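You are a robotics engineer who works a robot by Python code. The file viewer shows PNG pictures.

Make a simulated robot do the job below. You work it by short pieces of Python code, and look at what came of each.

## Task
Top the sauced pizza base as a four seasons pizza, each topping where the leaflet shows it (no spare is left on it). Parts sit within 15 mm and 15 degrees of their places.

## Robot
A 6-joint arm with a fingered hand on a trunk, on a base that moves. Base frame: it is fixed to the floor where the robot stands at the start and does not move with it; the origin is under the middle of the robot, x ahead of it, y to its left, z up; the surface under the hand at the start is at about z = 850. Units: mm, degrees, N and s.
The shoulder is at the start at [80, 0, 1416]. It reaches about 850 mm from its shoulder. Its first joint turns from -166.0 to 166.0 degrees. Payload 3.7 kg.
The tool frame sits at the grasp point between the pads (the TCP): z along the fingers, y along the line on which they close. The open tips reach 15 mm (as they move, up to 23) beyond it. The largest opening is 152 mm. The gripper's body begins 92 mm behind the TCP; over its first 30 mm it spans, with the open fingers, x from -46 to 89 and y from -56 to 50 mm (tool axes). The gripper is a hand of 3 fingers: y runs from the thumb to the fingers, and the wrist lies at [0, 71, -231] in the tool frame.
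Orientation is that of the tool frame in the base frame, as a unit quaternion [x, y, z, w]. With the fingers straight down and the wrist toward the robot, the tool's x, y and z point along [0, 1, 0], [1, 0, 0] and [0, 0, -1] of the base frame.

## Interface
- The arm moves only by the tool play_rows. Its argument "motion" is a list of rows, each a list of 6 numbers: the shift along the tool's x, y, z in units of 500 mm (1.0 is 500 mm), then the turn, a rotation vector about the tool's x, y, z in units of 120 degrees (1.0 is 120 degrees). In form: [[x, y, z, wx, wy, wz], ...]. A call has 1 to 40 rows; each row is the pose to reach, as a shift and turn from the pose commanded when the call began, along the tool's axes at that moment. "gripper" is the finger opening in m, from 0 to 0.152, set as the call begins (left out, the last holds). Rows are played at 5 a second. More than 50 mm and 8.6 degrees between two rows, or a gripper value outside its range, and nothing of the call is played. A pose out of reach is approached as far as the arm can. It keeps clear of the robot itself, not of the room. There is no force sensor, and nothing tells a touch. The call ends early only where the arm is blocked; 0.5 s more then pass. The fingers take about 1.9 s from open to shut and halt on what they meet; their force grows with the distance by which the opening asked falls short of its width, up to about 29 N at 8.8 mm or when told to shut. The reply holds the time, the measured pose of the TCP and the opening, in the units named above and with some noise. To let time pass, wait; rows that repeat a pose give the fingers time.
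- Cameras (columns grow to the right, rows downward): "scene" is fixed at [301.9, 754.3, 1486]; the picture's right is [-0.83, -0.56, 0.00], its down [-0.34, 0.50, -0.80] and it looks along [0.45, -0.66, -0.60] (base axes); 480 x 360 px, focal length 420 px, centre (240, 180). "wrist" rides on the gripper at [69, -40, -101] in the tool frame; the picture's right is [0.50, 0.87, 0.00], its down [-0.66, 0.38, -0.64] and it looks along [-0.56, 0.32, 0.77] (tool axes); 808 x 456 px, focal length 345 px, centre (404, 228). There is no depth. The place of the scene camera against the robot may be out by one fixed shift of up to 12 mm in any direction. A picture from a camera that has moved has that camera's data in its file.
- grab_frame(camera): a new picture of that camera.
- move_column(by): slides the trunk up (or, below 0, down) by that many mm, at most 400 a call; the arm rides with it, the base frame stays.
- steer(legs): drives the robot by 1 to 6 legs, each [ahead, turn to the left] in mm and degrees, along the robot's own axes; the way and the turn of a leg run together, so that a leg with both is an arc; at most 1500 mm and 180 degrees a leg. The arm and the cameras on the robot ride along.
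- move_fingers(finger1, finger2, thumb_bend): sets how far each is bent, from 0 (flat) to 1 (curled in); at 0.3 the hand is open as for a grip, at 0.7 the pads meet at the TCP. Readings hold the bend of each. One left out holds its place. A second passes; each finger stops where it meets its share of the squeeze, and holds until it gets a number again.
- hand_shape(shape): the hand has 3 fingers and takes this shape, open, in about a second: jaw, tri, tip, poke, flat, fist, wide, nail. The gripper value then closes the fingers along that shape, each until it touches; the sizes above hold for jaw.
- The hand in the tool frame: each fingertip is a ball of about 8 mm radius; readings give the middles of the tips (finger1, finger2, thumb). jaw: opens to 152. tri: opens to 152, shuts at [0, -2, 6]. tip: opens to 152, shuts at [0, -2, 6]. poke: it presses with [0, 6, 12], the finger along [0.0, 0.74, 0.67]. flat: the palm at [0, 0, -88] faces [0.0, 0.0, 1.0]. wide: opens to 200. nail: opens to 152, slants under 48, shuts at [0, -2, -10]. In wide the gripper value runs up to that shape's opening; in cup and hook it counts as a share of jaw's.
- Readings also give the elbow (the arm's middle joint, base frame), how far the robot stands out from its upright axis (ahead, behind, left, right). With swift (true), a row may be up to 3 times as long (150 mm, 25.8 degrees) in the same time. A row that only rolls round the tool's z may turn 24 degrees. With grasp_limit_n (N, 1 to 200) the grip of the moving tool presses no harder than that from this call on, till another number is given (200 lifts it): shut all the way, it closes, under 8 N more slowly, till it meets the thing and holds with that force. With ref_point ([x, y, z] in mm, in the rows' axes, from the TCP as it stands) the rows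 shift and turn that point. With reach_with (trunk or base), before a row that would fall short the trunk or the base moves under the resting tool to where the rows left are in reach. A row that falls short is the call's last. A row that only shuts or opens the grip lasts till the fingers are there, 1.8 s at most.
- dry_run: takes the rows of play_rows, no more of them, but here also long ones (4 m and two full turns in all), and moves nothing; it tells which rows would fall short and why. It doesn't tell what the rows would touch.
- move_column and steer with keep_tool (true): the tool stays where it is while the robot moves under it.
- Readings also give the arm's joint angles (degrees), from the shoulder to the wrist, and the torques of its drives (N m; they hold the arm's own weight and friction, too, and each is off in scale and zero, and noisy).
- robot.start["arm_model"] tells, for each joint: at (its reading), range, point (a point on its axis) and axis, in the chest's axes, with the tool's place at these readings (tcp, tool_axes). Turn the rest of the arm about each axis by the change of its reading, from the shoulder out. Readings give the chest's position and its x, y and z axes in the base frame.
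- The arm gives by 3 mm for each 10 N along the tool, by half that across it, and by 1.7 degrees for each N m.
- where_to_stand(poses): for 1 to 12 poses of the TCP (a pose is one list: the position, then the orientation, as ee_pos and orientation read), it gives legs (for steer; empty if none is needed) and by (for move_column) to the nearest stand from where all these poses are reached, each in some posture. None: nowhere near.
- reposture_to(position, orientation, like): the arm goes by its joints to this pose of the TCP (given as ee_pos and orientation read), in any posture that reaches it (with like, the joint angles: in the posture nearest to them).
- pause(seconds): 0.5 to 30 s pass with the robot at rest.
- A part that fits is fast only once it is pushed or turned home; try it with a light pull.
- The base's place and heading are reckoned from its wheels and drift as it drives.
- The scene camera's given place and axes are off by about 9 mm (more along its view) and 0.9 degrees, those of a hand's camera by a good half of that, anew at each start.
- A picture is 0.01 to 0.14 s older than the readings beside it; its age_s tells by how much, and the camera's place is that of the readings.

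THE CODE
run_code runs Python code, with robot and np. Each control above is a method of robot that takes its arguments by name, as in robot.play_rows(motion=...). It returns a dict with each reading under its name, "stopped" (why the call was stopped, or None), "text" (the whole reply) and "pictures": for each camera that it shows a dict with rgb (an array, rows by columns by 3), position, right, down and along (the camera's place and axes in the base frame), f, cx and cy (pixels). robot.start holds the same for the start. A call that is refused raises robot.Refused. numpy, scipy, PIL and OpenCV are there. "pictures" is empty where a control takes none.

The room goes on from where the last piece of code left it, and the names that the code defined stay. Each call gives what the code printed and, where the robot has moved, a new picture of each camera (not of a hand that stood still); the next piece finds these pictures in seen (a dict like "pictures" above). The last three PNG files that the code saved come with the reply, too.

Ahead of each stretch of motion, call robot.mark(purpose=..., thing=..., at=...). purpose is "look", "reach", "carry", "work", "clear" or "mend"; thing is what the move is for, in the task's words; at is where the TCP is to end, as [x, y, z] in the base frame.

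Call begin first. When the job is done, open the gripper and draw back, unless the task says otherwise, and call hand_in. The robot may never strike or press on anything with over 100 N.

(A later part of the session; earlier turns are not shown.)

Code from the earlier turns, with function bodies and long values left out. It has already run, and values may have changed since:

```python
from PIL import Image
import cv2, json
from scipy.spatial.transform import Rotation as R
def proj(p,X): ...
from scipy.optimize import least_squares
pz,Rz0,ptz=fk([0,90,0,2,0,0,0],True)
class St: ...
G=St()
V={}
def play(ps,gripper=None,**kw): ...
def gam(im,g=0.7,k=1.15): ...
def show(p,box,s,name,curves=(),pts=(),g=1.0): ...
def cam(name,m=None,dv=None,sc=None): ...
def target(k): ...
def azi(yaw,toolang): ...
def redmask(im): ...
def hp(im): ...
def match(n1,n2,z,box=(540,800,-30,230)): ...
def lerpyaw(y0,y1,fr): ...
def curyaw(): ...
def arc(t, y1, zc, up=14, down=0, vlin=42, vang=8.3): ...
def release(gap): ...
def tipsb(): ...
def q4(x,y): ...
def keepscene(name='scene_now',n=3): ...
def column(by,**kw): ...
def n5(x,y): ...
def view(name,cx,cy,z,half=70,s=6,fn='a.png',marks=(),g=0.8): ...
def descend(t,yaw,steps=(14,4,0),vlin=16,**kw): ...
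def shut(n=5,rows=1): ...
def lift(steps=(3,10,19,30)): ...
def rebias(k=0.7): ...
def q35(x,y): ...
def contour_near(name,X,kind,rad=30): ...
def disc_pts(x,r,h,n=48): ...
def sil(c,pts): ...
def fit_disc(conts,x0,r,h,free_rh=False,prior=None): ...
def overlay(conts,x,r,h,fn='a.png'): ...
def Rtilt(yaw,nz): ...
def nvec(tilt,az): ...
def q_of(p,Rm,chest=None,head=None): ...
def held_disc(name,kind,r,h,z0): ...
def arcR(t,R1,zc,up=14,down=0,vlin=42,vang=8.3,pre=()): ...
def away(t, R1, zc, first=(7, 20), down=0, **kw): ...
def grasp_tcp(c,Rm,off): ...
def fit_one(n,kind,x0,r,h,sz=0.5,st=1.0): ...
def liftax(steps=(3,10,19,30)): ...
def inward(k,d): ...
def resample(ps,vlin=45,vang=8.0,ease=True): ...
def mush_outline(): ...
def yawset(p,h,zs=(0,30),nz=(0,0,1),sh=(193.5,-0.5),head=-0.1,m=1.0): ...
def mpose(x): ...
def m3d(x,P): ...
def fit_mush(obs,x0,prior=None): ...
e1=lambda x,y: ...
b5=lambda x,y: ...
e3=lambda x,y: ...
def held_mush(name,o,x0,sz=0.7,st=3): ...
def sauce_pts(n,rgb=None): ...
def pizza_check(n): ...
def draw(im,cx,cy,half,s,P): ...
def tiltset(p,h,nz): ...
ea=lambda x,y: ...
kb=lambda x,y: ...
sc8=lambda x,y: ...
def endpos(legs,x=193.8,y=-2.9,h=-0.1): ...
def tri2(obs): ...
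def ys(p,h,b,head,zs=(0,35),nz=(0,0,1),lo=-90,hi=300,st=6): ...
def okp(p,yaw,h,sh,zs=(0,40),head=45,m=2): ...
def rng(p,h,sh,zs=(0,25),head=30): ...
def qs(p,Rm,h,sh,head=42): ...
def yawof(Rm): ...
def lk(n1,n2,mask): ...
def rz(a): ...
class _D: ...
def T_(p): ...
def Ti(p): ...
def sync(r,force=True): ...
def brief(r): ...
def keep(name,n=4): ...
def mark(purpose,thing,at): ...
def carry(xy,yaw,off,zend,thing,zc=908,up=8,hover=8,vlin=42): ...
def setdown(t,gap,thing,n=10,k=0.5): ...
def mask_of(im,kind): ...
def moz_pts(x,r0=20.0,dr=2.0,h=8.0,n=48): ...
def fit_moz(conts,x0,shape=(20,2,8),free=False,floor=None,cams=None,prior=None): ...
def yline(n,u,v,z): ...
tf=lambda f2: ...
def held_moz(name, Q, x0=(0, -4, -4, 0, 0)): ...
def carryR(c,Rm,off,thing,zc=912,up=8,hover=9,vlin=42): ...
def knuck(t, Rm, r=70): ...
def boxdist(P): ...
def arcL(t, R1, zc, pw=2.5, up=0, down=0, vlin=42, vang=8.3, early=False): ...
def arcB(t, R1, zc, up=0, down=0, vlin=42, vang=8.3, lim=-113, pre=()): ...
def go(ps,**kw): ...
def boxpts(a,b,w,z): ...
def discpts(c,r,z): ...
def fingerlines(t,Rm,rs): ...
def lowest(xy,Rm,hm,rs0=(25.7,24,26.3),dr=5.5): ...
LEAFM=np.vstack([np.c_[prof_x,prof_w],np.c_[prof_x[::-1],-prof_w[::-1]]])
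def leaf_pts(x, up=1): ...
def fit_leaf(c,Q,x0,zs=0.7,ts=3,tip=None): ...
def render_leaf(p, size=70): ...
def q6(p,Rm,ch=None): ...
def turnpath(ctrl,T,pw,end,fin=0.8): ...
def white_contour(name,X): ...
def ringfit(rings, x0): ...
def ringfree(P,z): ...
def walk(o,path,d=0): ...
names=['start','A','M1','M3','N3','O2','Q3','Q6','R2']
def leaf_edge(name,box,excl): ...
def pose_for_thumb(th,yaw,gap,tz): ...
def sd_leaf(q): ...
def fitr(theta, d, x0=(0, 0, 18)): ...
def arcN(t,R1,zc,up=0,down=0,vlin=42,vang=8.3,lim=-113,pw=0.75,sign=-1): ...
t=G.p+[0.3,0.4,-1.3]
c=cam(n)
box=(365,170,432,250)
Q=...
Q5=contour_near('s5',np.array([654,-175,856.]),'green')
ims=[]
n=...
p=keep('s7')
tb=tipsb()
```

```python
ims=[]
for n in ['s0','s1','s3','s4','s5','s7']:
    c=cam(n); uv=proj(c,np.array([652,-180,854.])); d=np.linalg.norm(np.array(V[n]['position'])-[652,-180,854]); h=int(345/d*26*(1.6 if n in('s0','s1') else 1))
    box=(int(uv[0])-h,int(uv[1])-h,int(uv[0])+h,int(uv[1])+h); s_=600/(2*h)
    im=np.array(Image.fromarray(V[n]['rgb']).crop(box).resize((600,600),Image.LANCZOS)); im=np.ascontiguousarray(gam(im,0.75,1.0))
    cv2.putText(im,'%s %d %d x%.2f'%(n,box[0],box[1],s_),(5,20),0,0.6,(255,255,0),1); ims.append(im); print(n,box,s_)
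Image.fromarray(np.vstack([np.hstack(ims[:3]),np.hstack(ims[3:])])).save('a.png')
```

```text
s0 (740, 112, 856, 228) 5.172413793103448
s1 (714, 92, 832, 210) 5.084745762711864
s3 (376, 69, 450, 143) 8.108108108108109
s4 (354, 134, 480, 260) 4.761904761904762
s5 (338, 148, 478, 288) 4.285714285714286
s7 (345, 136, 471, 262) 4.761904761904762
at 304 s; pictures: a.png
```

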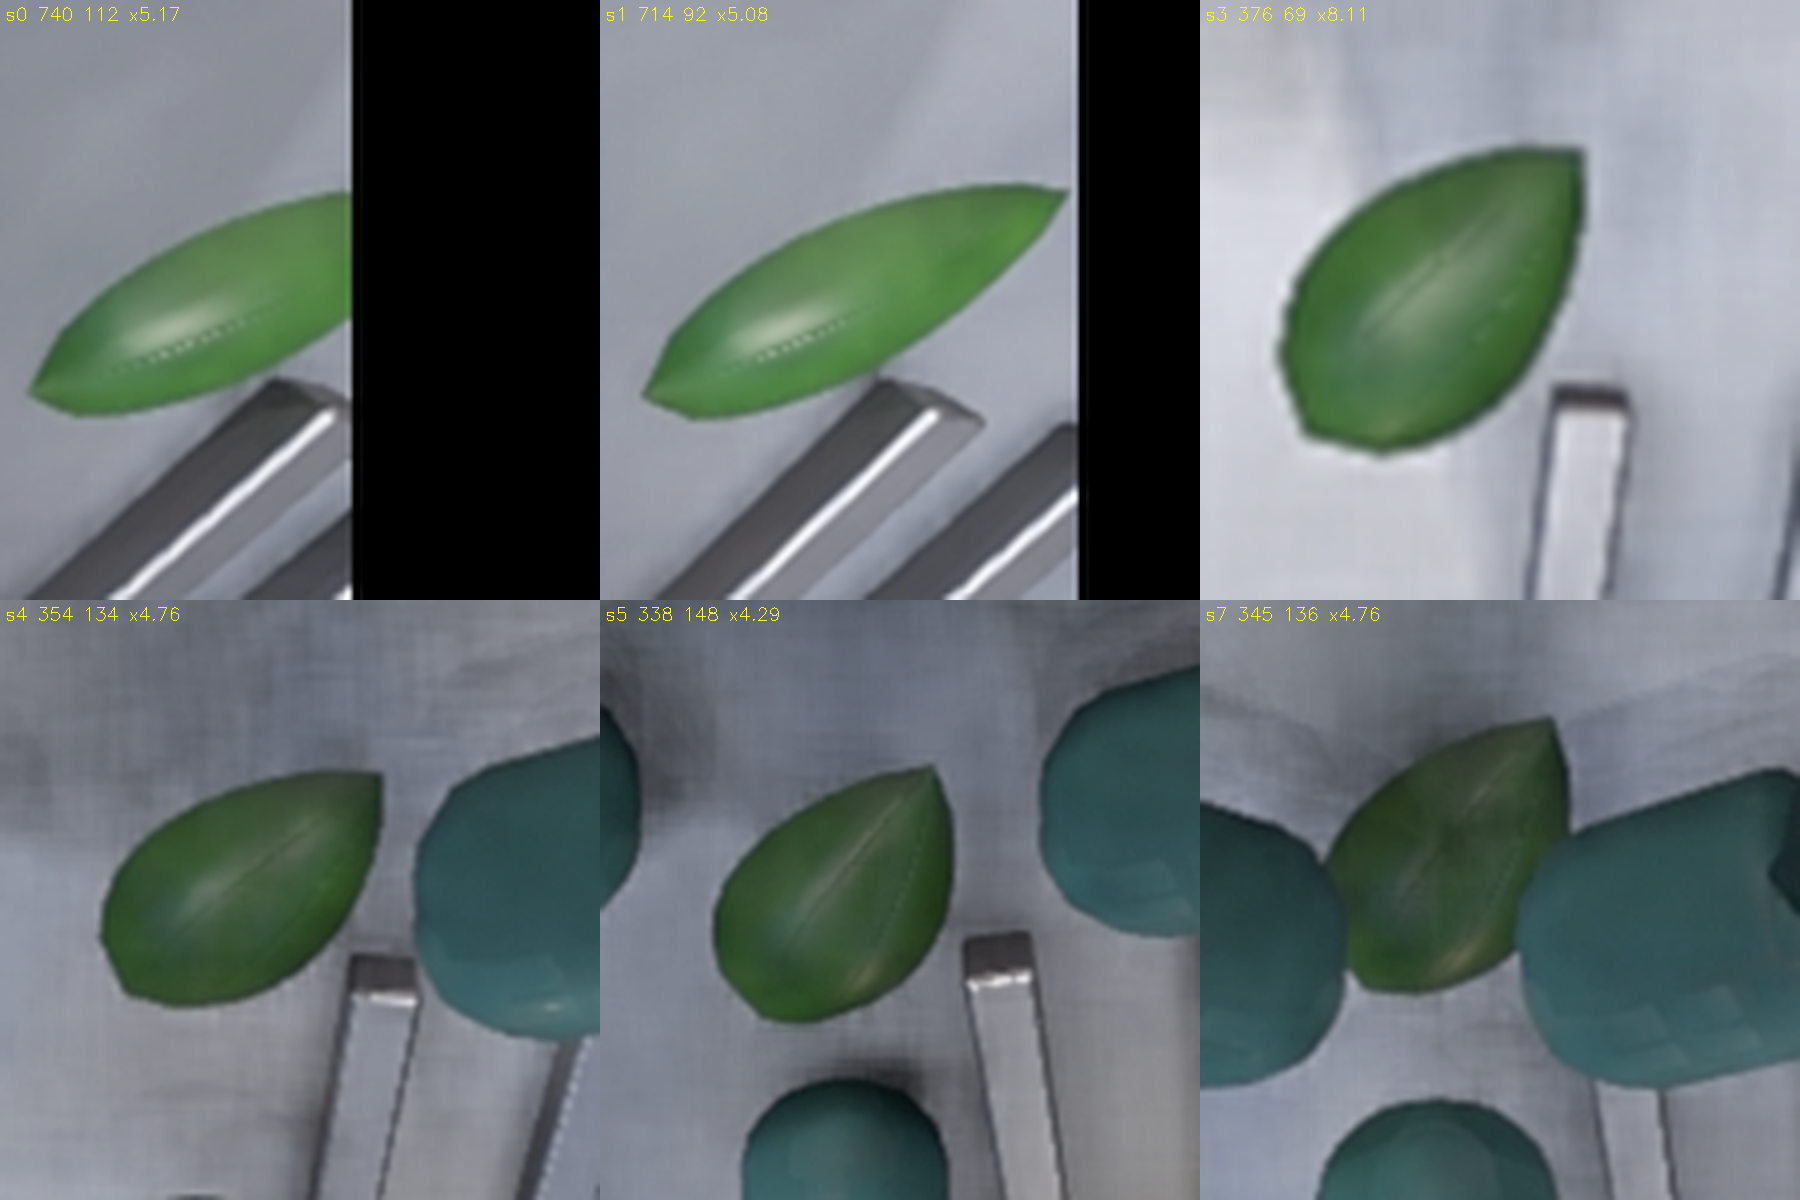

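```python
bx={'s0':(740,112,5.1724,0,0),'s1':(714,92,5.0847,600,0),'s3':(376,69,8.108,1200,0),'s4':(354,134,4.762,0,600),'s5':(338,148,4.2857,600,600),'s7':(345,136,4.762,1200,600)}
def px(n,u,v): b=bx[n]; return np.array([b[0]+(u-b[3])/b[2],b[1]+(v-b[4])/b[2]])
obs={'tip':{'s1':(1070,189),'s3':(1585,149),'s4':(384,773),'s5':(933,765)},
 'stem':{'s0':(26,392),'s1':(641,396),'s3':(1305,434),'s4':(127,993),'s5':(762,1016)},
 'railfoot':{'s0':(273,377),'s1':(880,375),'s3':(1553,386),'s4':(351,954),'s5':(962,936)},
 'railtop':{'s0':(333,410),'s1':(938,408),'s3':(1555,410),'s4':(352,996),'s5':(968,985)}}
for k,o in obs.items():
    f=lambda X: np.concatenate([proj(cam(n),X)-px(n,*uv) for n,uv in o.items()])
    s=least_squares(f,[650,-180,854.]); print(k,s.x.round(1),s.fun.round(1))
    o2={n:uv for n,uv in o.items() if n in('s0','s1','s4','s5')}
    f=lambda X: np.concatenate([proj(cam(n),X)-px(n,*uv) for n,uv in o2.items()])
    s=least_squares(f,[650,-180,854.]); print('   ',s.x.round(1),s.fun.round(1))
print([ (n,np.round(V[n]['position'])) for n in bx])
```

```text
tip [ 664.3 -186.7  853. ] [-0.1 -1.  -0.3 -0.8 -0.6  0.3  1.   0.8]
    [ 664.4 -186.7  853. ] [-0.  -1.2 -0.7  0.1  0.9  0.6]
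stem [ 640.3 -163.1  852.9] [ 0.1 -1.1 -0.2 -1.3 -0.2  0.  -0.6  0.9  1.2  0.9]
    [ 640.3 -163.   852.9] [ 0.1 -1.1 -0.2 -1.3 -0.6  0.9  1.1  0.9]
railfoot [ 644.9 -184.5  853.1] [-0.  -1.5 -0.3 -0.7 -0.1 -0.8 -0.3  0.7  1.1  1.4]
    [ 644.9 -184.5  853.1] [ 0.  -1.6 -0.2 -0.8 -0.4  0.6  1.   1.3]
railtop [ 645.  -184.5  859.6] [ 0.3 -0.7 -0.5 -0.6 -0.  -0.2  0.2  0.7  0.2  0.5]
    [ 645.  -184.5  859.6] [ 0.4 -0.8 -0.5 -0.6  0.2  0.7  0.2  0.5]
[('s0', array([707.,  17., 992.])), ('s1', array([704.,   7., 998.])), ('s3', array([ 732., -172., 1080.])), ('s4', array([ 731., -172.,  971.])), ('s5', array([ 729., -196.,  953.])), ('s7', array([ 730., -196.,  970.]))]
at 304 s; pictures: none, as the robot has not moved
```

```python
rows=[]
for nm,X in (('b2',np.array([652.3,-175,854.])),('b1',np.array([774,-136,854.]))):
    for n in V:
        if 'tcp' not in V[n] or n in('start','drive'): continue
        try: c=cam(n)
        except Exception as e: continue
        P=np.array(V[n]['position']); d=X-P; 
        if d@np.array(V[n]['along'])<20: continue
        uv=proj(c,X)
        if not(25<uv[0]<783 and 15<uv[1]<441): continue
        im=V[n]['rgb'][int(uv[1])-3:int(uv[1])+4,int(uv[0])-3:int(uv[0])+4].reshape(-1,3).mean(0)
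        if not(im[1]>im[0]*1.12 and im[1]>im[2]*1.2): continue
        D=np.linalg.norm(d); el=np.degrees(np.arcsin(-d[2]/D)); az=np.degrees(np.arctan2(d[1],d[0]))
        rows.append((nm,n,round(el),round(az),round(D),uv.round(0)))
for r_ in sorted(rows,key=lambda r:(r[0],r[2])): print(r_)
```

```text
('b1', 'Q7', 18, -16, 340, array([532., 430.]))
('b1', 'Q8', 18, -16, 339, array([533., 430.]))
('b1', 'Q6', 20, -16, 343, array([530., 416.]))
('b1', 'R', 21, 15, 334, array([325., 413.]))
('b1', 'Q9', 21, -16, 349, array([525., 404.]))
('b1', 'M', 23, 15, 342, array([333., 395.]))
('b1', 'N', 23, 14, 342, array([332., 395.]))
('b1', 'Y', 23, 24, 370, array([399., 400.]))
('b1', 'Q', 24, 15, 344, array([334., 390.]))
('b1', 'S', 24, 15, 343, array([329., 386.]))
('b1', 'K', 26, 7, 343, array([302., 367.]))
('b1', 'L', 27, 8, 342, array([302., 366.]))
('b1', 'D', 31, 44, 192, array([310., 331.]))
('b1', 'E', 31, 44, 191, array([313., 333.]))
('b1', 'F', 31, 45, 191, array([313., 333.]))
('b1', 'C', 34, 44, 197, array([317., 315.]))
('b1', 'G', 41, 45, 218, array([329., 273.]))
('b1', 'B', 42, 52, 215, array([363., 270.]))
('b1', 'A3', 42, 111, 148, array([535., 245.]))
('b1', 'G1', 43, 21, 202, array([55., 97.]))
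('b1', 'G3', 43, 22, 201, array([ 68., 100.]))
('b1', 'H2', 46, 26, 145, array([129., 130.]))
('b1', 'L0', 48, -28, 326, array([63., 22.]))
('b1', 'J2', 52, 146, 133, array([642.,  87.]))
('b1', 'H3', 53, 26, 166, array([169., 100.]))
('b1', 'A', 54, 53, 285, array([377., 202.]))
('b1', 'H1', 54, 27, 167, array([181.,  99.]))
('b1', 'J3', 58, 145, 155, array([598.,  66.]))
('b1', 'J1', 59, 145, 158, array([598.,  62.]))
('b1', 'F1', 60, 48, 149, array([286., 133.]))
('b1', 'F3', 61, 47, 151, array([287., 128.]))
('b1', 'A1', 70, 116, 300, array([480.,  83.]))
('b2', 'Q3', 26, -20, 245, array([295., 365.]))
('b2', 'Q2', 27, -21, 243, array([290., 362.]))
('b2', 'Q4', 28, -20, 247, array([293., 356.]))
('b2', 'Q5', 28, -20, 247, array([294., 356.]))
('b2', 'X', 29, 28, 246, array([418., 355.]))
('b2', 'V', 31, 28, 252, array([419., 341.]))
('b2', 'O', 32, 13, 221, array([329., 331.]))
('b2', 'P', 32, 13, 219, array([330., 332.]))
('b2', 'P2', 32, 13, 219, array([330., 332.]))
('b2', 'Q1', 32, -22, 261, array([320., 331.]))
('b2', 'R', 33, 13, 219, array([326., 326.]))
('b2', 'M', 36, 12, 230, array([333., 308.]))
('b2', 'N', 36, 12, 230, array([332., 308.]))
('b2', 'Q', 37, 12, 233, array([336., 303.]))
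('b2', 's1', 37, -106, 238, array([764., 150.]))
('b2', 'S', 38, 13, 233, array([332., 297.]))
('b2', 'K', 40, 0, 238, array([288., 272.]))
('b2', 'L', 40, 1, 238, array([288., 270.]))
('b2', 's2', 40, -105, 235, array([774., 101.]))
('b2', 's5', 51, 164, 127, array([396., 220.]))
('b2', 's6', 51, 164, 128, array([394., 224.]))
('b2', 'F2', 54, 168, 127, array([665.,  15.]))
('b2', 's7', 55, 165, 142, array([398., 201.]))
('b2', 's4', 56, -178, 141, array([406., 197.]))
('b2', 'B', 58, 106, 170, array([535., 132.]))
('b2', 'G', 62, 94, 163, array([490., 134.]))
('b2', 'A', 67, 103, 251, array([500.,  87.]))
('b2', 'I1', 71, 119, 138, array([459.,  85.]))
('b2', 's3', 71, -178, 240, array([406., 106.]))
('b2', 'I3', 72, 114, 139, array([448.,  87.]))
('b2', 'G2', 79, 50, 112, array([343.,  31.]))
('b2', 'G3', 81, 51, 140, array([356.,  17.]))
at 304 s; pictures: none, as the robot has not moved
```

```python
def crop(n,X,mm=24,S=450,g=0.75,curves=()):
    c=cam(n); uv=proj(c,X); d=(np.array(X)-np.array(V[n]['position']))@np.array(V[n]['along']); h=max(int(345/d*mm),8)
    box=(int(uv[0])-h,int(uv[1])-h,int(uv[0])+h,int(uv[1])+h); s_=S/(2*h)
    im=np.array(Image.fromarray(V[n]['rgb']).crop(box).resize((S,S),Image.LANCZOS)); im=np.ascontiguousarray(gam(im,g,1.0))
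    for cv_ in curves: cv2.polylines(im,[((proj(c,cv_)-box[:2])*s_).round().astype(np.int32)],False,(255,0,255),1,cv2.LINE_AA)
    cv2.putText(im,n,(5,20),0,0.6,(255,255,0),1); return im
B1=np.array([774,-136,854.]); B2=np.array([652.3,-175,854.])
ims=[crop(n,B1) for n in ['Q7','R','K','D','A3','H2','J2','F1']]+[crop(n,B2) for n in ['Q3','X','P','B']]
Image.fromarray(np.vstack([np.hstack(ims[i:i+4]) for i in (0,4,8)])).save('a.png')
ims=[crop(n,np.array(V['Q2']['tcp'])+[0,0,0],mm=26,S=600,g=0.65) for n in ['Q1','Q2','Q5','Q6','Q7','Q8']]
Image.fromarray(np.vstack([np.hstack(ims[i:i+3]) for i in (0,3)])).save('b.png')
```

```text
at 304 s; pictures: a.png, b.png
```

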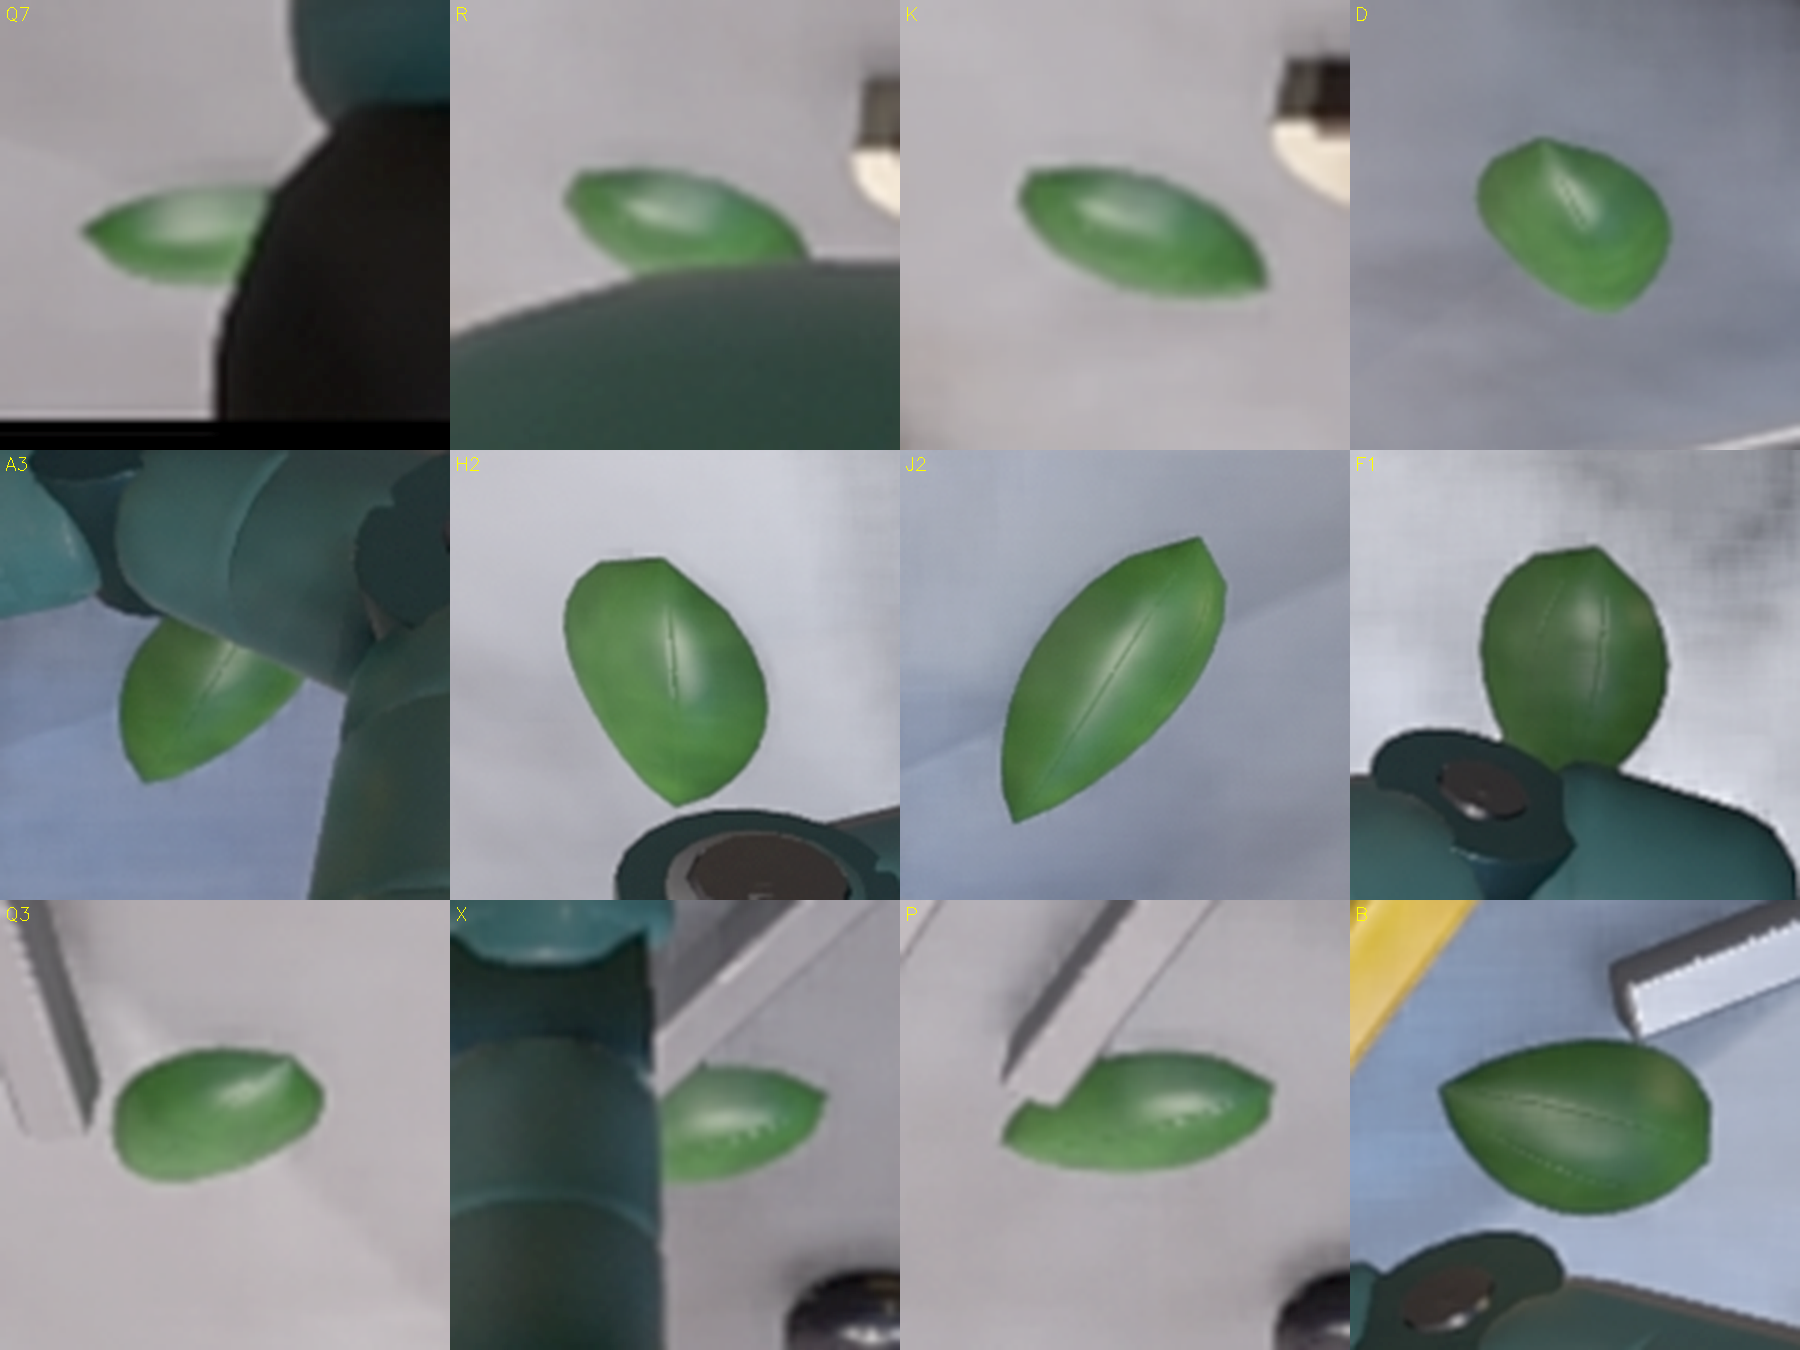

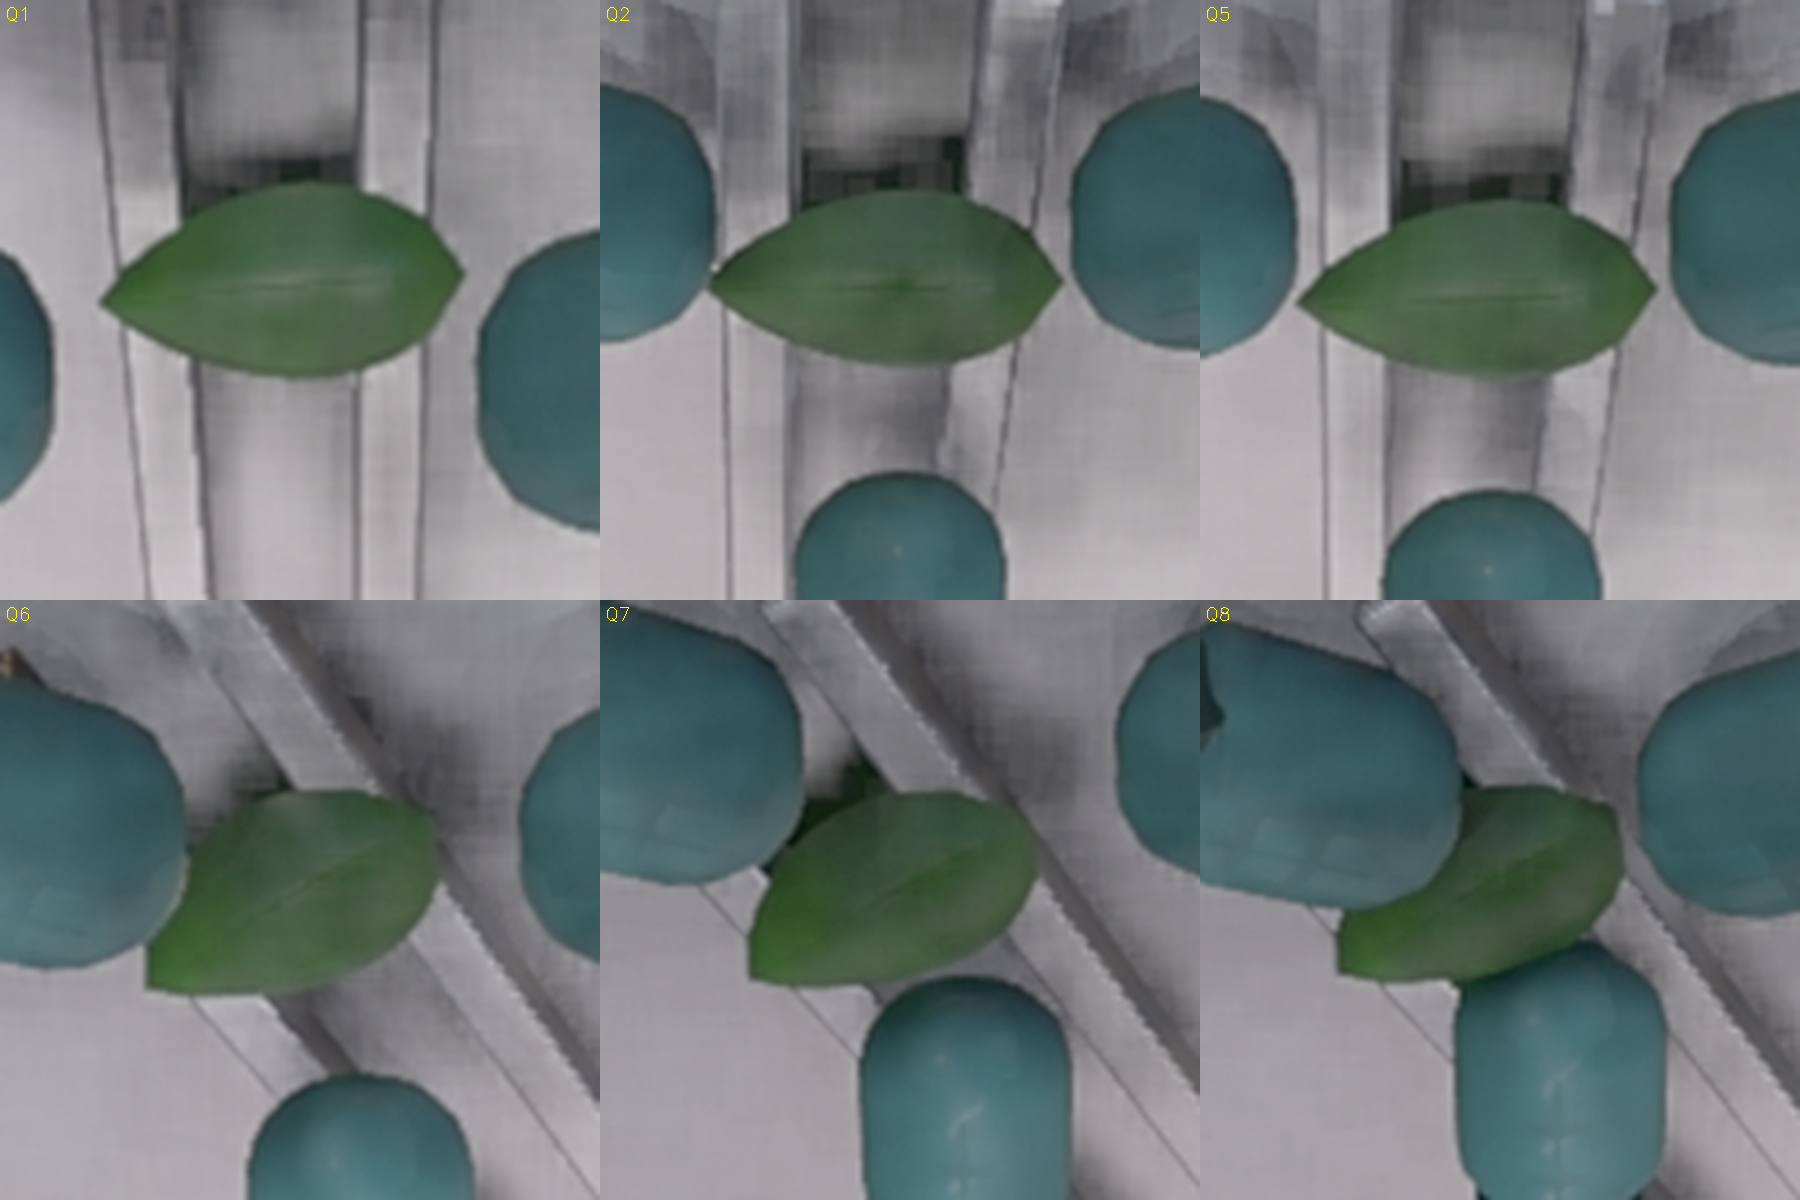

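```python
def silh(n,X,mm=24):
    c=cam(n); uv=proj(c,X); d=(np.array(X)-np.array(V[n]['position']))@np.array(V[n]['along']); h=max(int(345/d*mm*1.3),10)
    box=(max(int(uv[0])-h,0),max(int(uv[1])-h,0),min(int(uv[0])+h,808),min(int(uv[1])+h,456)); S=4
    sub=V[n]['rgb'][box[1]:box[3],box[0]:box[2]].astype(np.float32)
    g=sub[...,1]-0.35*sub[...,0]-0.65*sub[...,2]
    g=cv2.resize(g,None,fx=S,fy=S,interpolation=cv2.INTER_CUBIC)
    bg=np.median(np.r_[g[0],g[-1],g[:,0],g[:,-1]]); 
    m0=(g>bg+18).astype(np.uint8); cs,_=cv2.findContours(m0,cv2.RETR_EXTERNAL,cv2.CHAIN_APPROX_NONE)
    cc=((uv-box[:2])*S); b=max(cs,key=lambda q: cv2.pointPolygonTest(q,(float(cc[0]),float(cc[1])),True))
    mm_=np.zeros_like(m0); cv2.drawContours(mm_,[b],-1,1,-1)
    inner=cv2.erode(mm_,np.ones((13,13),np.uint8))&~cv2.erode(mm_,np.ones((21,21),np.uint8))
    fg=np.median(g[inner>0]) if inner.sum()>10 else g[mm_>0].max()
    m=((g>(bg+fg)/2)&(cv2.dilate(mm_,np.ones((7,7),np.uint8))>0)).astype(np.uint8)
    cs,_=cv2.findContours(m,cv2.RETR_EXTERNAL,cv2.CHAIN_APPROX_NONE); b=max(cs,key=cv2.contourArea)
    hull=cv2.convexHull(b); P=b[:,0,:].astype(float)
    P=np.array([q for q in P if abs(cv2.pointPolygonTest(hull,(q[0],q[1]),True))<1.5])
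    P=(P+.5)/S+box[:2]; return P[::max(1,len(P)//50)]
UU=LEAFM[:12,0]; WW=LEAFM[:12,1]; AN=np.radians(np.arange(0,360,20))
def leaf3(x):
    cx,cy,cz,az,pit,rol,hu,hl,ar,sl,sw=x[:11]
    P=[]
    for u,w in zip(UU,WW):
        s=np.sin(AN); P.append(np.c_[np.full(len(AN),u*sl),w*sw*np.cos(AN),np.where(s>0,hu,hl)*s*w/10.2+ar*(1-(u/16.3)**2)])
    return np.array([cx,cy,cz])+np.vstack(P)@R.from_euler('ZYX',[az,pit,rol],degrees=True).as_matrix().T
def fit3(names,X,az):
    Qs={n:silh(n,X) for n in names}
    def f(x):
        P=leaf3(x); o=[]
        for i,n in enumerate(names):
            c=cam(n); d=(X-np.array(V[n]['position']))@np.array(V[n]['along']); off=x[12+2*i:14+2*i]
            _,E=sil(c,P); o.append((((Qs[n]+off*345/d)@E[:,:2].T+E[:,2]).max(1)-x[11])*np.sqrt(30/len(Qs[n]))/0.3); o.append(off/0.8)
        o.append([x[11]/0.3]); return np.concatenate(o)
    s=least_squares(f,[X[0],X[1],X[2],az,0,0,2.5,2.5,0,1,1,0]+[0]*(2*len(names)),loss='soft_l1',f_scale=1.0)
    return s.x,Qs,np.std(s.fun)
n1=['K','L','M','N','D','E','C','G','B','G1','H2','J2','H3','A','J3','A1']
x1,Q1s,sd=fit3(n1,B1,66); print('b1 cx cy cz az pit rol hu hl arch sl sw',x1[:12].round(2),sd); print(x1[12:].round(1))
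n2=['Q3','Q2','Q4','Q1','s1','s5','s4','s3','B','G','A','I1','I3']
x2,Q2s,sd=fit3(n2,B2,-44); print('b2',x2[:12].round(2),sd); print(x2[12:].round(1))
```

```text
b1 cx cy cz az pit rol hu hl arch sl sw [ 776.52 -133.72  853.16   64.8    -0.46    0.2     5.02    1.98   -0.6
    1.08    1.01   -0.71] 1.0043511917859849
[-0.4 -0.5  0.4 -1.1  0.5 -0.3  0.3 -0.1 -0.8  0.3 -0.2  0.3 -0.3 -0.
  0.3  0.5  0.2  0.3 -0.6 -0.4 -0.1 -0.4 -0.2  0.1 -0.9 -0.3  0.   0.3
  0.4  0.5 -0.3 -0.2]
b2 [ 652.13 -175.42  853.8   -44.05   -1.6    -0.07    4.23    1.53   -0.76
    1.08    1.02   -0.83] 19.949661254479285
[ 1.6  0.2  0.4 -0.   0.1 -0.5  0.5 -0.2  0.1 -0.2  1.   0.5  0.4  0.7
  0.4  0.1  0.1 -0.4 14.1  2.1  0.2 -0.6 -0.2 -1.9 -0.7 -0.9]
at 304 s; pictures: none, as the robot has not moved
```

```python
SH=np.array([4.6,1.7,-0.7,1.03,0.97])
def fitL(n,Q,x0,zs=0.3,ts=2,tip=None):
    c=cam(n) if isinstance(n,str) else n
    def f(x):
        P=leaf3(np.r_[x,SH]); _,E=sil(c,P); o=[(Q@E[:,:2].T+E[:,2]).max(1)*np.sqrt(20/len(Q)),[(x[2]-x0[2])/zs,(x[4]-x0[4])/ts,(x[5]-x0[5])/ts]]
        if tip is not None: o.append((proj(c,P[-1])-tip)*1.5)
        return np.concatenate(o)
    s=least_squares(f,list(x0),loss='soft_l1',f_scale=0.5); return s.x,np.std(s.fun)
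def drawL(n,x,Q,fn='a.png',mm=26):
    c=cam(n); P=leaf3(np.r_[x,SH]); v,_=sil(c,P); uv=proj(c,x[:3]); h=70
    show(V[n],(int(uv[0])-h,int(uv[1])-h,int(uv[0])+h,int(uv[1])+h),6,fn,curves=[np.vstack([v,v[:1]])],pts=Q[::3],g=0.65)
Q=leaf_edge('s7',np.array((362,150,432,228)),lambda P:((P[:,0]<378)&(P[:,1]>190))|((P[:,0]>410)&(P[:,1]>183)))
x,sd=fitL('s7',Q,[656,-178,853.3,-44,0,0],tip=px('s7',1550,717)); print(x.round(1),sd); xb2=x
x5,sd=fitL('s5',Q2s['s5'],[654,-175,853.3,-44,0,0]); print(x5.round(1),sd)
drawL('s7',x,Q)
```

```text
[ 656.9 -176.7  853.3  -45.1   -1.3    0.4] 0.15438498473710147
[ 652.9 -174.6  853.4  -45.3    0.6   -0.1] 0.34696429341016294
at 304 s; pictures: a.png
```

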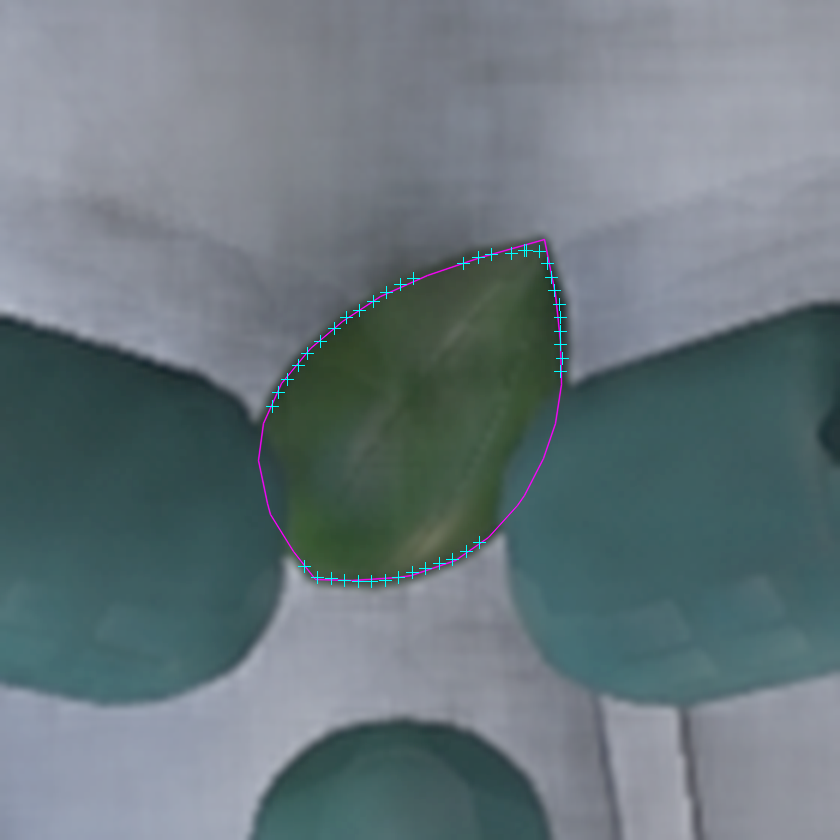

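```python
rebias(0.6)
t=np.array([654.4,-176.2,850.3]); 
ps=[(np.r_[t[:2],z],G.R.copy()) for z in (864,858,853,851,850.3)]
mark('mend','basil leaf',t)
r=go(ps,gripper=35)
p=keep('s8'); tb=tipsb(); print(tb.round(1)); print(r['joint torques'])
show(p,(290,140,510,330),4,'b.png',g=0.6)
```

```text
Traceback (most recent call last):
  File "code161", line 20, in go
    assert check(ps)==0
           ~~~~~^^^^
  File "code10", line 34, in check
    q=iksol(p1,R1,G.chest,G.head,0.5)
  File "code6", line 3, in iksol
    s=ik(p,Rm,chest,head)
  File "code5", line 11, in ik
    w=p+Rm@WR-SH; az=np.degrees(np.arctan2(w[1],w[0])); r=np.hypot(w[0],w[1]); D=np.hypot(r,w[2])
      ~~~~~~~^~~
ValueError: operands could not be broadcast together with shapes (3,) (5,)
at 304 s; pictures: none, as the robot has not moved
```

```python
LSH=SH.copy()
import types
used=set()
for k,v in list(globals().items()):
    if isinstance(v,types.FunctionType):
        def names(co):
            s=set(co.co_names)
            for c_ in co.co_consts:
                if isinstance(c_,types.CodeType): s|=names(c_)
            return s
        for nme in names(v.__code__):
            if nme in globals() and not isinstance(globals()[nme],(types.FunctionType,types.ModuleType,type)): used.add((nme,k))
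from collections import defaultdict
dd=defaultdict(list)
for a,b in used: dd[a].append(b)
for a,b in dd.items(): print(a,b)
```

```text
ptz ['ik']
T ['fitL', 'fit_leaf', 'torows', 'Ti', 'leaf_pts', 'fit_moz', 'knuck', 'held_moz', 'tool_from_cam', 'BA', 'resample', 'held_mush', 'leaf3', 'fingerlines', 'ik', 'held_disc', 'rows_for', 'toolpose', 'play', 'lowest', 'line', 'fit_disc', 'fit3']
G ['lift', 'arcN', 'q_of', 'descend', 'column', 'liftax', 'arc', 'arcR', 'shut', 'turnpath', 'setdown', 'brief', 'release', 'rebias', 'play', 'curyaw', 'arcB', 'line', 'arcL', 'sync', 'rows_for', 'torows', 'chestR', 'fkb', 'check', 'tipsb', 'away', '_keep0']
V ['fit3', 'drawL', '_keep0', 'lk', 'white_contour', 'silh', 'held_mush', 'view', 'contour_near', 'leaf_edge', 'lf', 'match', 'crop', 'held_disc', 'cam', 'keepscene', 'sauce_pts', 'overlay']
p ['shut', 'turnpath', 'setdown', 'arcL', 'sync', 'rows_for', 'release', 'play', 'arcB', 'line', 'lift', 'torows', 'away', 'resl', 'rebias', 'liftax', '_keep0', 'arc', 'arcR', 'arcN', 'descend', 'column']
x ['fit_moz', 'held_moz', 'pizza_check', 'fit_mush', 'BA', 'ringfit', 'held_disc', 'minimize', 'height', 'circfit', 'fit_disc', 'fit3', 'fitr', 'fitL', 'ringfree', 'fit_leaf']
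AX ['fk']
robot ['_keep0', 'carry', 'column', 'mark', 'go', 'keepscene', 'play', 'carryR', 'away']
items ['resl', 'fit_moz', 'walk', 'fit_mush', 'f', 'BA', 'tri', 'fit_disc']
a ['sync']
CAMp ['cam', 'camtool', 'tool_from_cam', 'toolpose']
r_ ['arc', 'arcR', 'arcN', 'held_moz', 'f_', 'silh', 'resample', 'turnpath', 'arcL', 'held_disc', 'fitL', 'render_leaf', 'arcB', 'smooth', 'drawL']
AN ['leaf3']
S ['height']
OBS ['BA']
SIG ['BA']
Rl ['lf']
upv ['resl']
LEAFM ['leaf_pts']
head ['q_of', 'sync', 'chestR', 'check']
psi ['turnpath']
c_ ['ringfree', 'leaf_pts', 'fitr', 'leaf3', 'ringfit']
TIP50 ['tf']
MOUNT ['BA', 'cam', 'camtool']
chest ['check', 'q_of', 'column', 'sync', 'brief', 'fkb']
PC ['inward', 'pizza_check', 'target', 'sauce_pts']
DRF ['sync', 'Ti', 'keep', 'T_']
SH ['ik', 'fitL', 'drawL']
found ['walk']
RG ['iksol']
t ['Ti', 'T_']
Rm ['tf']
PT ['fk']
MCAP ['fit_mush']
SCL ['target', 'render_leaf']
SYM ['BA']
a2 ['ik']
CAMR ['tool_from_cam']
MSH ['held_moz', 'lowest']
PTS ['BA']
a1 ['ik']
sub ['f_']
roll ['match']
MK ['fit_mush']
POLY ['sd_leaf']
Ol ['lf']
SG ['ik']
TH ['target']
SCN ['BA', 'cam']
o2 ['f']
msk ['f_']
WR ['ik']
r ['sync', 'tipsb']
CL ['BA']
nS ['BA']
Mir ['BA']
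BL ['resl']
bx ['px']
shd ['turnpath']
prof_w ['render_leaf']
L2 ['ik']
T0R ['fk']
VD ['BA', 'cam']
T0p ['fk']
L1 ['ik']
prof_x ['render_leaf']
cs ['resl']
nrm ['resl']
Rz0 ['ik']
AT ['fk']
W ['_keep0']
KD ['lowest']
CAMR_ ['cam', 'toolpose', 'camtool']
ub ['minimize']
LEAF ['target']
WW ['leaf3']
UU ['leaf3']
at 304 s; pictures: none, as the robot has not moved
```

```python
SH=np.array(ptz[1],float).copy(); print(SH, q_of(G.mp,G.mR), G.r['joint angles'])
def fitL(n,Q,x0,zs=0.3,ts=2,tip=None):
    c=cam(n) if isinstance(n,str) else n
    def f(x):
        P=leaf3(np.r_[x,LSH]); _,E=sil(c,P); o=[(Q@E[:,:2].T+E[:,2]).max(1)*np.sqrt(20/len(Q)),[(x[2]-x0[2])/zs,(x[4]-x0[4])/ts,(x[5]-x0[5])/ts]]
        if tip is not None: o.append((proj(c,P[-1])-tip)*1.5)
        return np.concatenate(o)
    s=least_squares(f,list(x0),loss='soft_l1',f_scale=0.5); return s.x,np.std(s.fun)
def drawL(n,x,Q,fn='a.png',mm=26):
    c=cam(n); P=leaf3(np.r_[x,LSH]); v,_=sil(c,P); uv=proj(c,x[:3]); h=70
    show(V[n],(int(uv[0])-h,int(uv[1])-h,int(uv[0])+h,int(uv[1])+h),6,fn,curves=[np.vstack([v,v[:1]])],pts=Q[::3],g=0.65)
assert np.abs(np.array(q_of(G.mp,G.mR))-np.array(G.r['joint angles'])[[0,1,3,4,5,6]]).max()<3
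r=go(ps,gripper=35)
p=keep('s8'); tb=tipsb(); print(tb.round(1)); print(r['joint torques'])
show(p,(290,140,510,330),4,'b.png',g=0.6)
```

```text
[79.89515993  0.19872436  0.10000013] [118.0, 43.0, 46.0, 38.0, -101.0, 74.0] [117.9, 42.6, 0.0, 46.8, 38.4, -102.3, 74.3]
t 305.3 stopped None pos [ 655.6 -176.4  852.8] yaw -135.9 z [ 0.001  0.002 -1.   ] gap 35.3 bend [0.67, 0.66, 0.52] 
   tips [[22.1, 12.9, -10.2], [-21.2, 12.8, -9.3], [-0.2, -25.5, -10.1]] q [117.8, 44.0, 0.0, 40.4, 37.8, -98.3, 71.1] chest [ 339.8  184.7 1364.4]
   err [ 1.2 -0.2  2.5] 0.2 deg
[[ 661.7 -201.3  863. ]
 [ 631.6 -170.1  862.1]
 [ 673.7 -158.5  862.9]]
[-0.46, 12.21, -0.02, 3.89, 0.56, 0.12, 0.2]
at 305 s; pictures: scene, wrist, b.png
```

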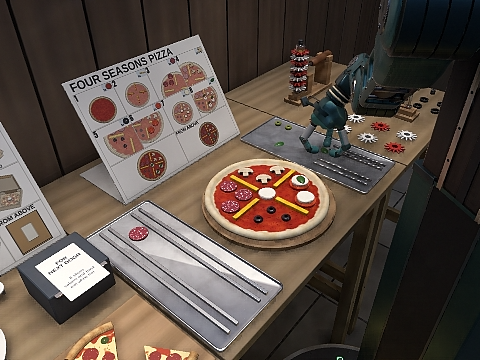

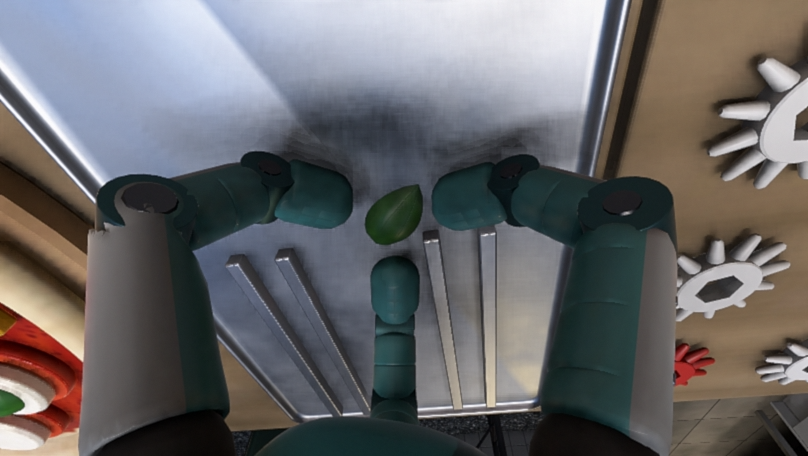

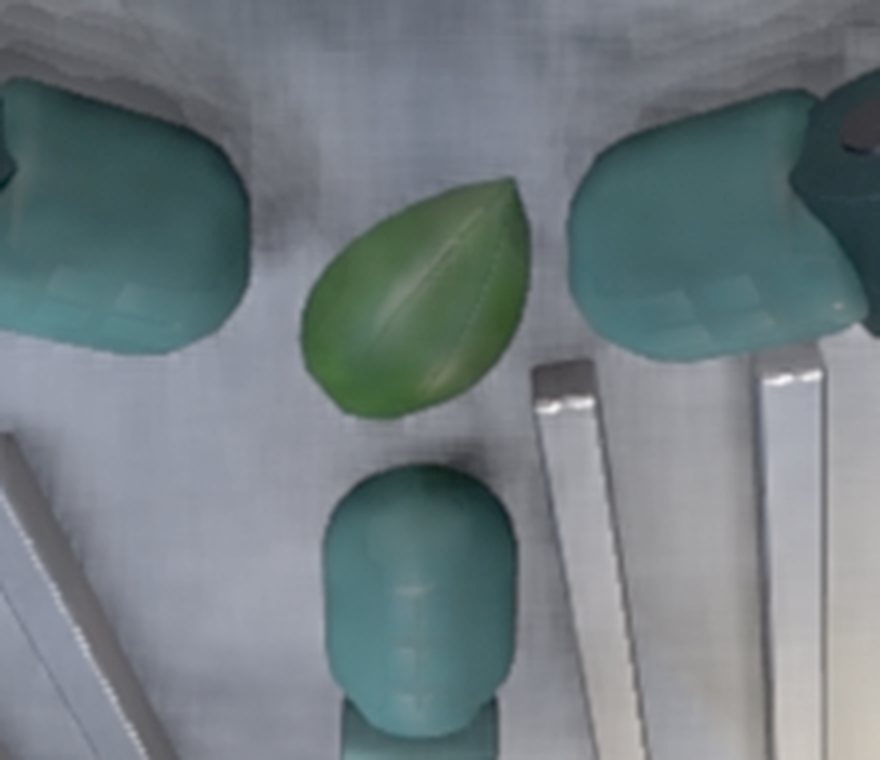

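```python
for i in range(3):
    g=robot.grab_frame(camera='wrist'); print(g['text'])
print(V['s8']['tcp'],V['s8']['tp'][0],V['s6']['tcp'],V['s6']['tp'][0],V['s5']['tcp'],V['s5']['tp'][0],V['s7']['tp'][0])
print(G.r['text'])
```

```text
taken
taken
taken
[ 655.55696009 -176.40728655  852.8       ] [ 654.18951205 -176.41587356  852.64511106] [ 652.43660739 -175.8044607   851.        ] [ 652.9475814  -175.48848432  851.45606194] [ 652.72084284 -175.29533379  853.4       ] [ 652.24480088 -174.5448808   852.80179839] [ 654.18828013 -174.72515955  868.32688475]
time: 305.3
ee_pos: [649.0, -189.7, 852.8]
orientation: [0.915, -0.404, 0.0, -0.001]
finger_gap: 35.3
shape: nail
bend: [0.67, 0.66, 0.52]
fingertips: [[22.1, 12.9, -10.2], [-21.2, 12.8, -9.3], [-0.2, -25.5, -10.1]]
joint angles: [117.8, 44.0, 0.0, 40.4, 37.8, -98.3, 71.1]
joint torques: [-0.46, 12.21, -0.02, 3.89, 0.56, 0.12, 0.2]
elbow: [498.2, -2.0, 1145.1]
joints allow a turn about the tool's z of: [90.0, -10.0]
trunk travel left (down, up): [-724.0, 116.0]
robot x, y, heading: [346.4, 179.7, 50.4]
stands out: [268.0, 268.0, 304.0, 570.0]
chest position: [344.7, 181.1, 1364.4]
chest axes: [[0.6392, 0.7691, 0.0], [-0.7691, 0.6392, -0.0001], [0.0, 0.0001, 1.0]]
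at 305 s; pictures: none, as the robot has not moved
```

```python
r=shut(5)
p=keep('s9'); tb=tipsb(); print(tb.round(1)); print(r['joint torques'])
show(p,(290,140,510,330),4,'b.png',g=0.6)
```

```text
t 306.2 stopped None pos [ 655.6 -176.3  853.1] yaw -135.9 z [ 0.001  0.002 -1.   ] gap 18.6 bend [0.72, 0.71, 0.57] 
   tips [[14.2, 8.2, -10.0], [-14.8, 7.9, -9.3], [0.2, -17.5, -9.5]] q [117.8, 44.0, 0.0, 40.4, 37.8, -98.4, 71.1] chest [ 339.7  184.8 1364.4]
   err [ 1.2 -0.1  2.8] 0.2 deg
[[ 659.6 -192.2  863.1]
 [ 639.6 -171.2  862.4]
 [ 668.2 -164.3  862.6]]
[0.14, 11.79, -0.51, 2.74, 0.42, 0.28, 0.16]
at 306 s; pictures: scene, wrist, b.png
```

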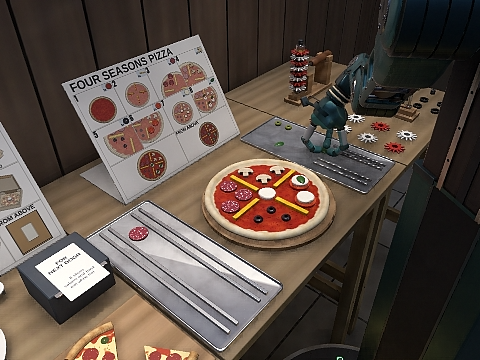

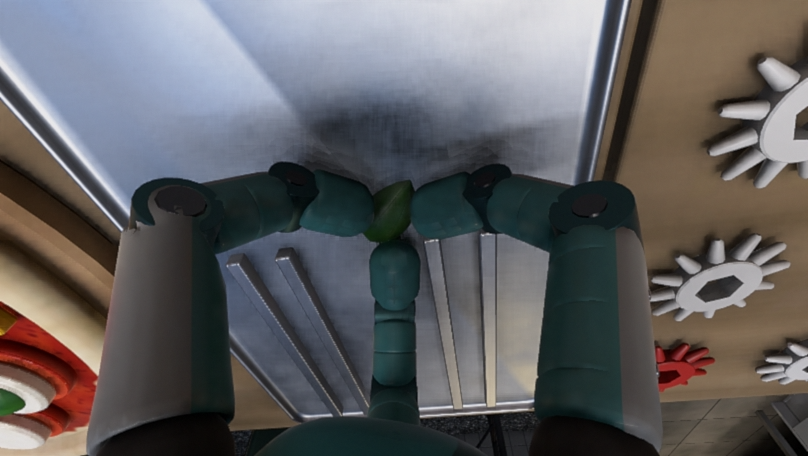

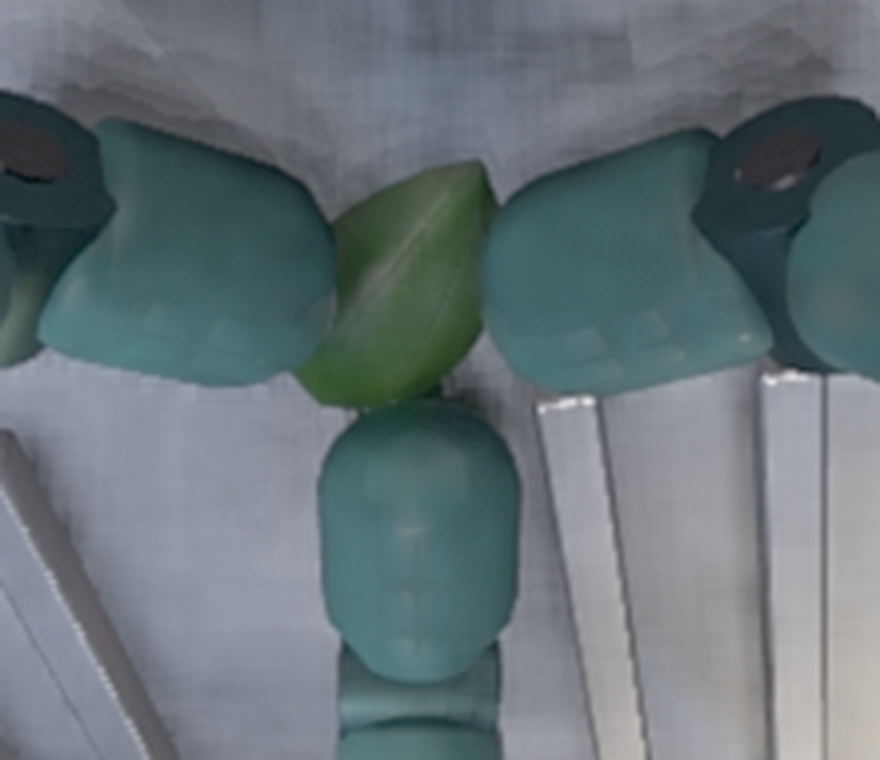

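```python
mark('carry','basil leaf',[673.5,102,882])
r=lift((4,10,17))
p=keep('s10'); tb=tipsb(); print(tb.round(1))
show(p,(290,140,510,330),4,'b.png',g=0.6)
```

```text
t 307.3 stopped None pos [ 652.7 -174.2  867.5] yaw -135.9 z [-0.     0.004 -1.   ] gap 10.3 bend [0.77, 0.74, 0.58] 
   tips [[4.1, 1.5, -12.4], [-10.9, 6.1, -12.2], [0.1, -13.9, -11.6]] q [117.9, 42.5, 0.0, 46.9, 38.4, -102.3, 74.3] chest [ 340.1  184.4 1364.4]
   err [-1.7  2.   0.2] 0.3 deg
[[ 654.5 -178.2  879.9]
 [ 640.7 -170.7  879.7]
 [ 662.7 -164.6  879.1]]
at 307 s; pictures: scene, wrist, b.png
```

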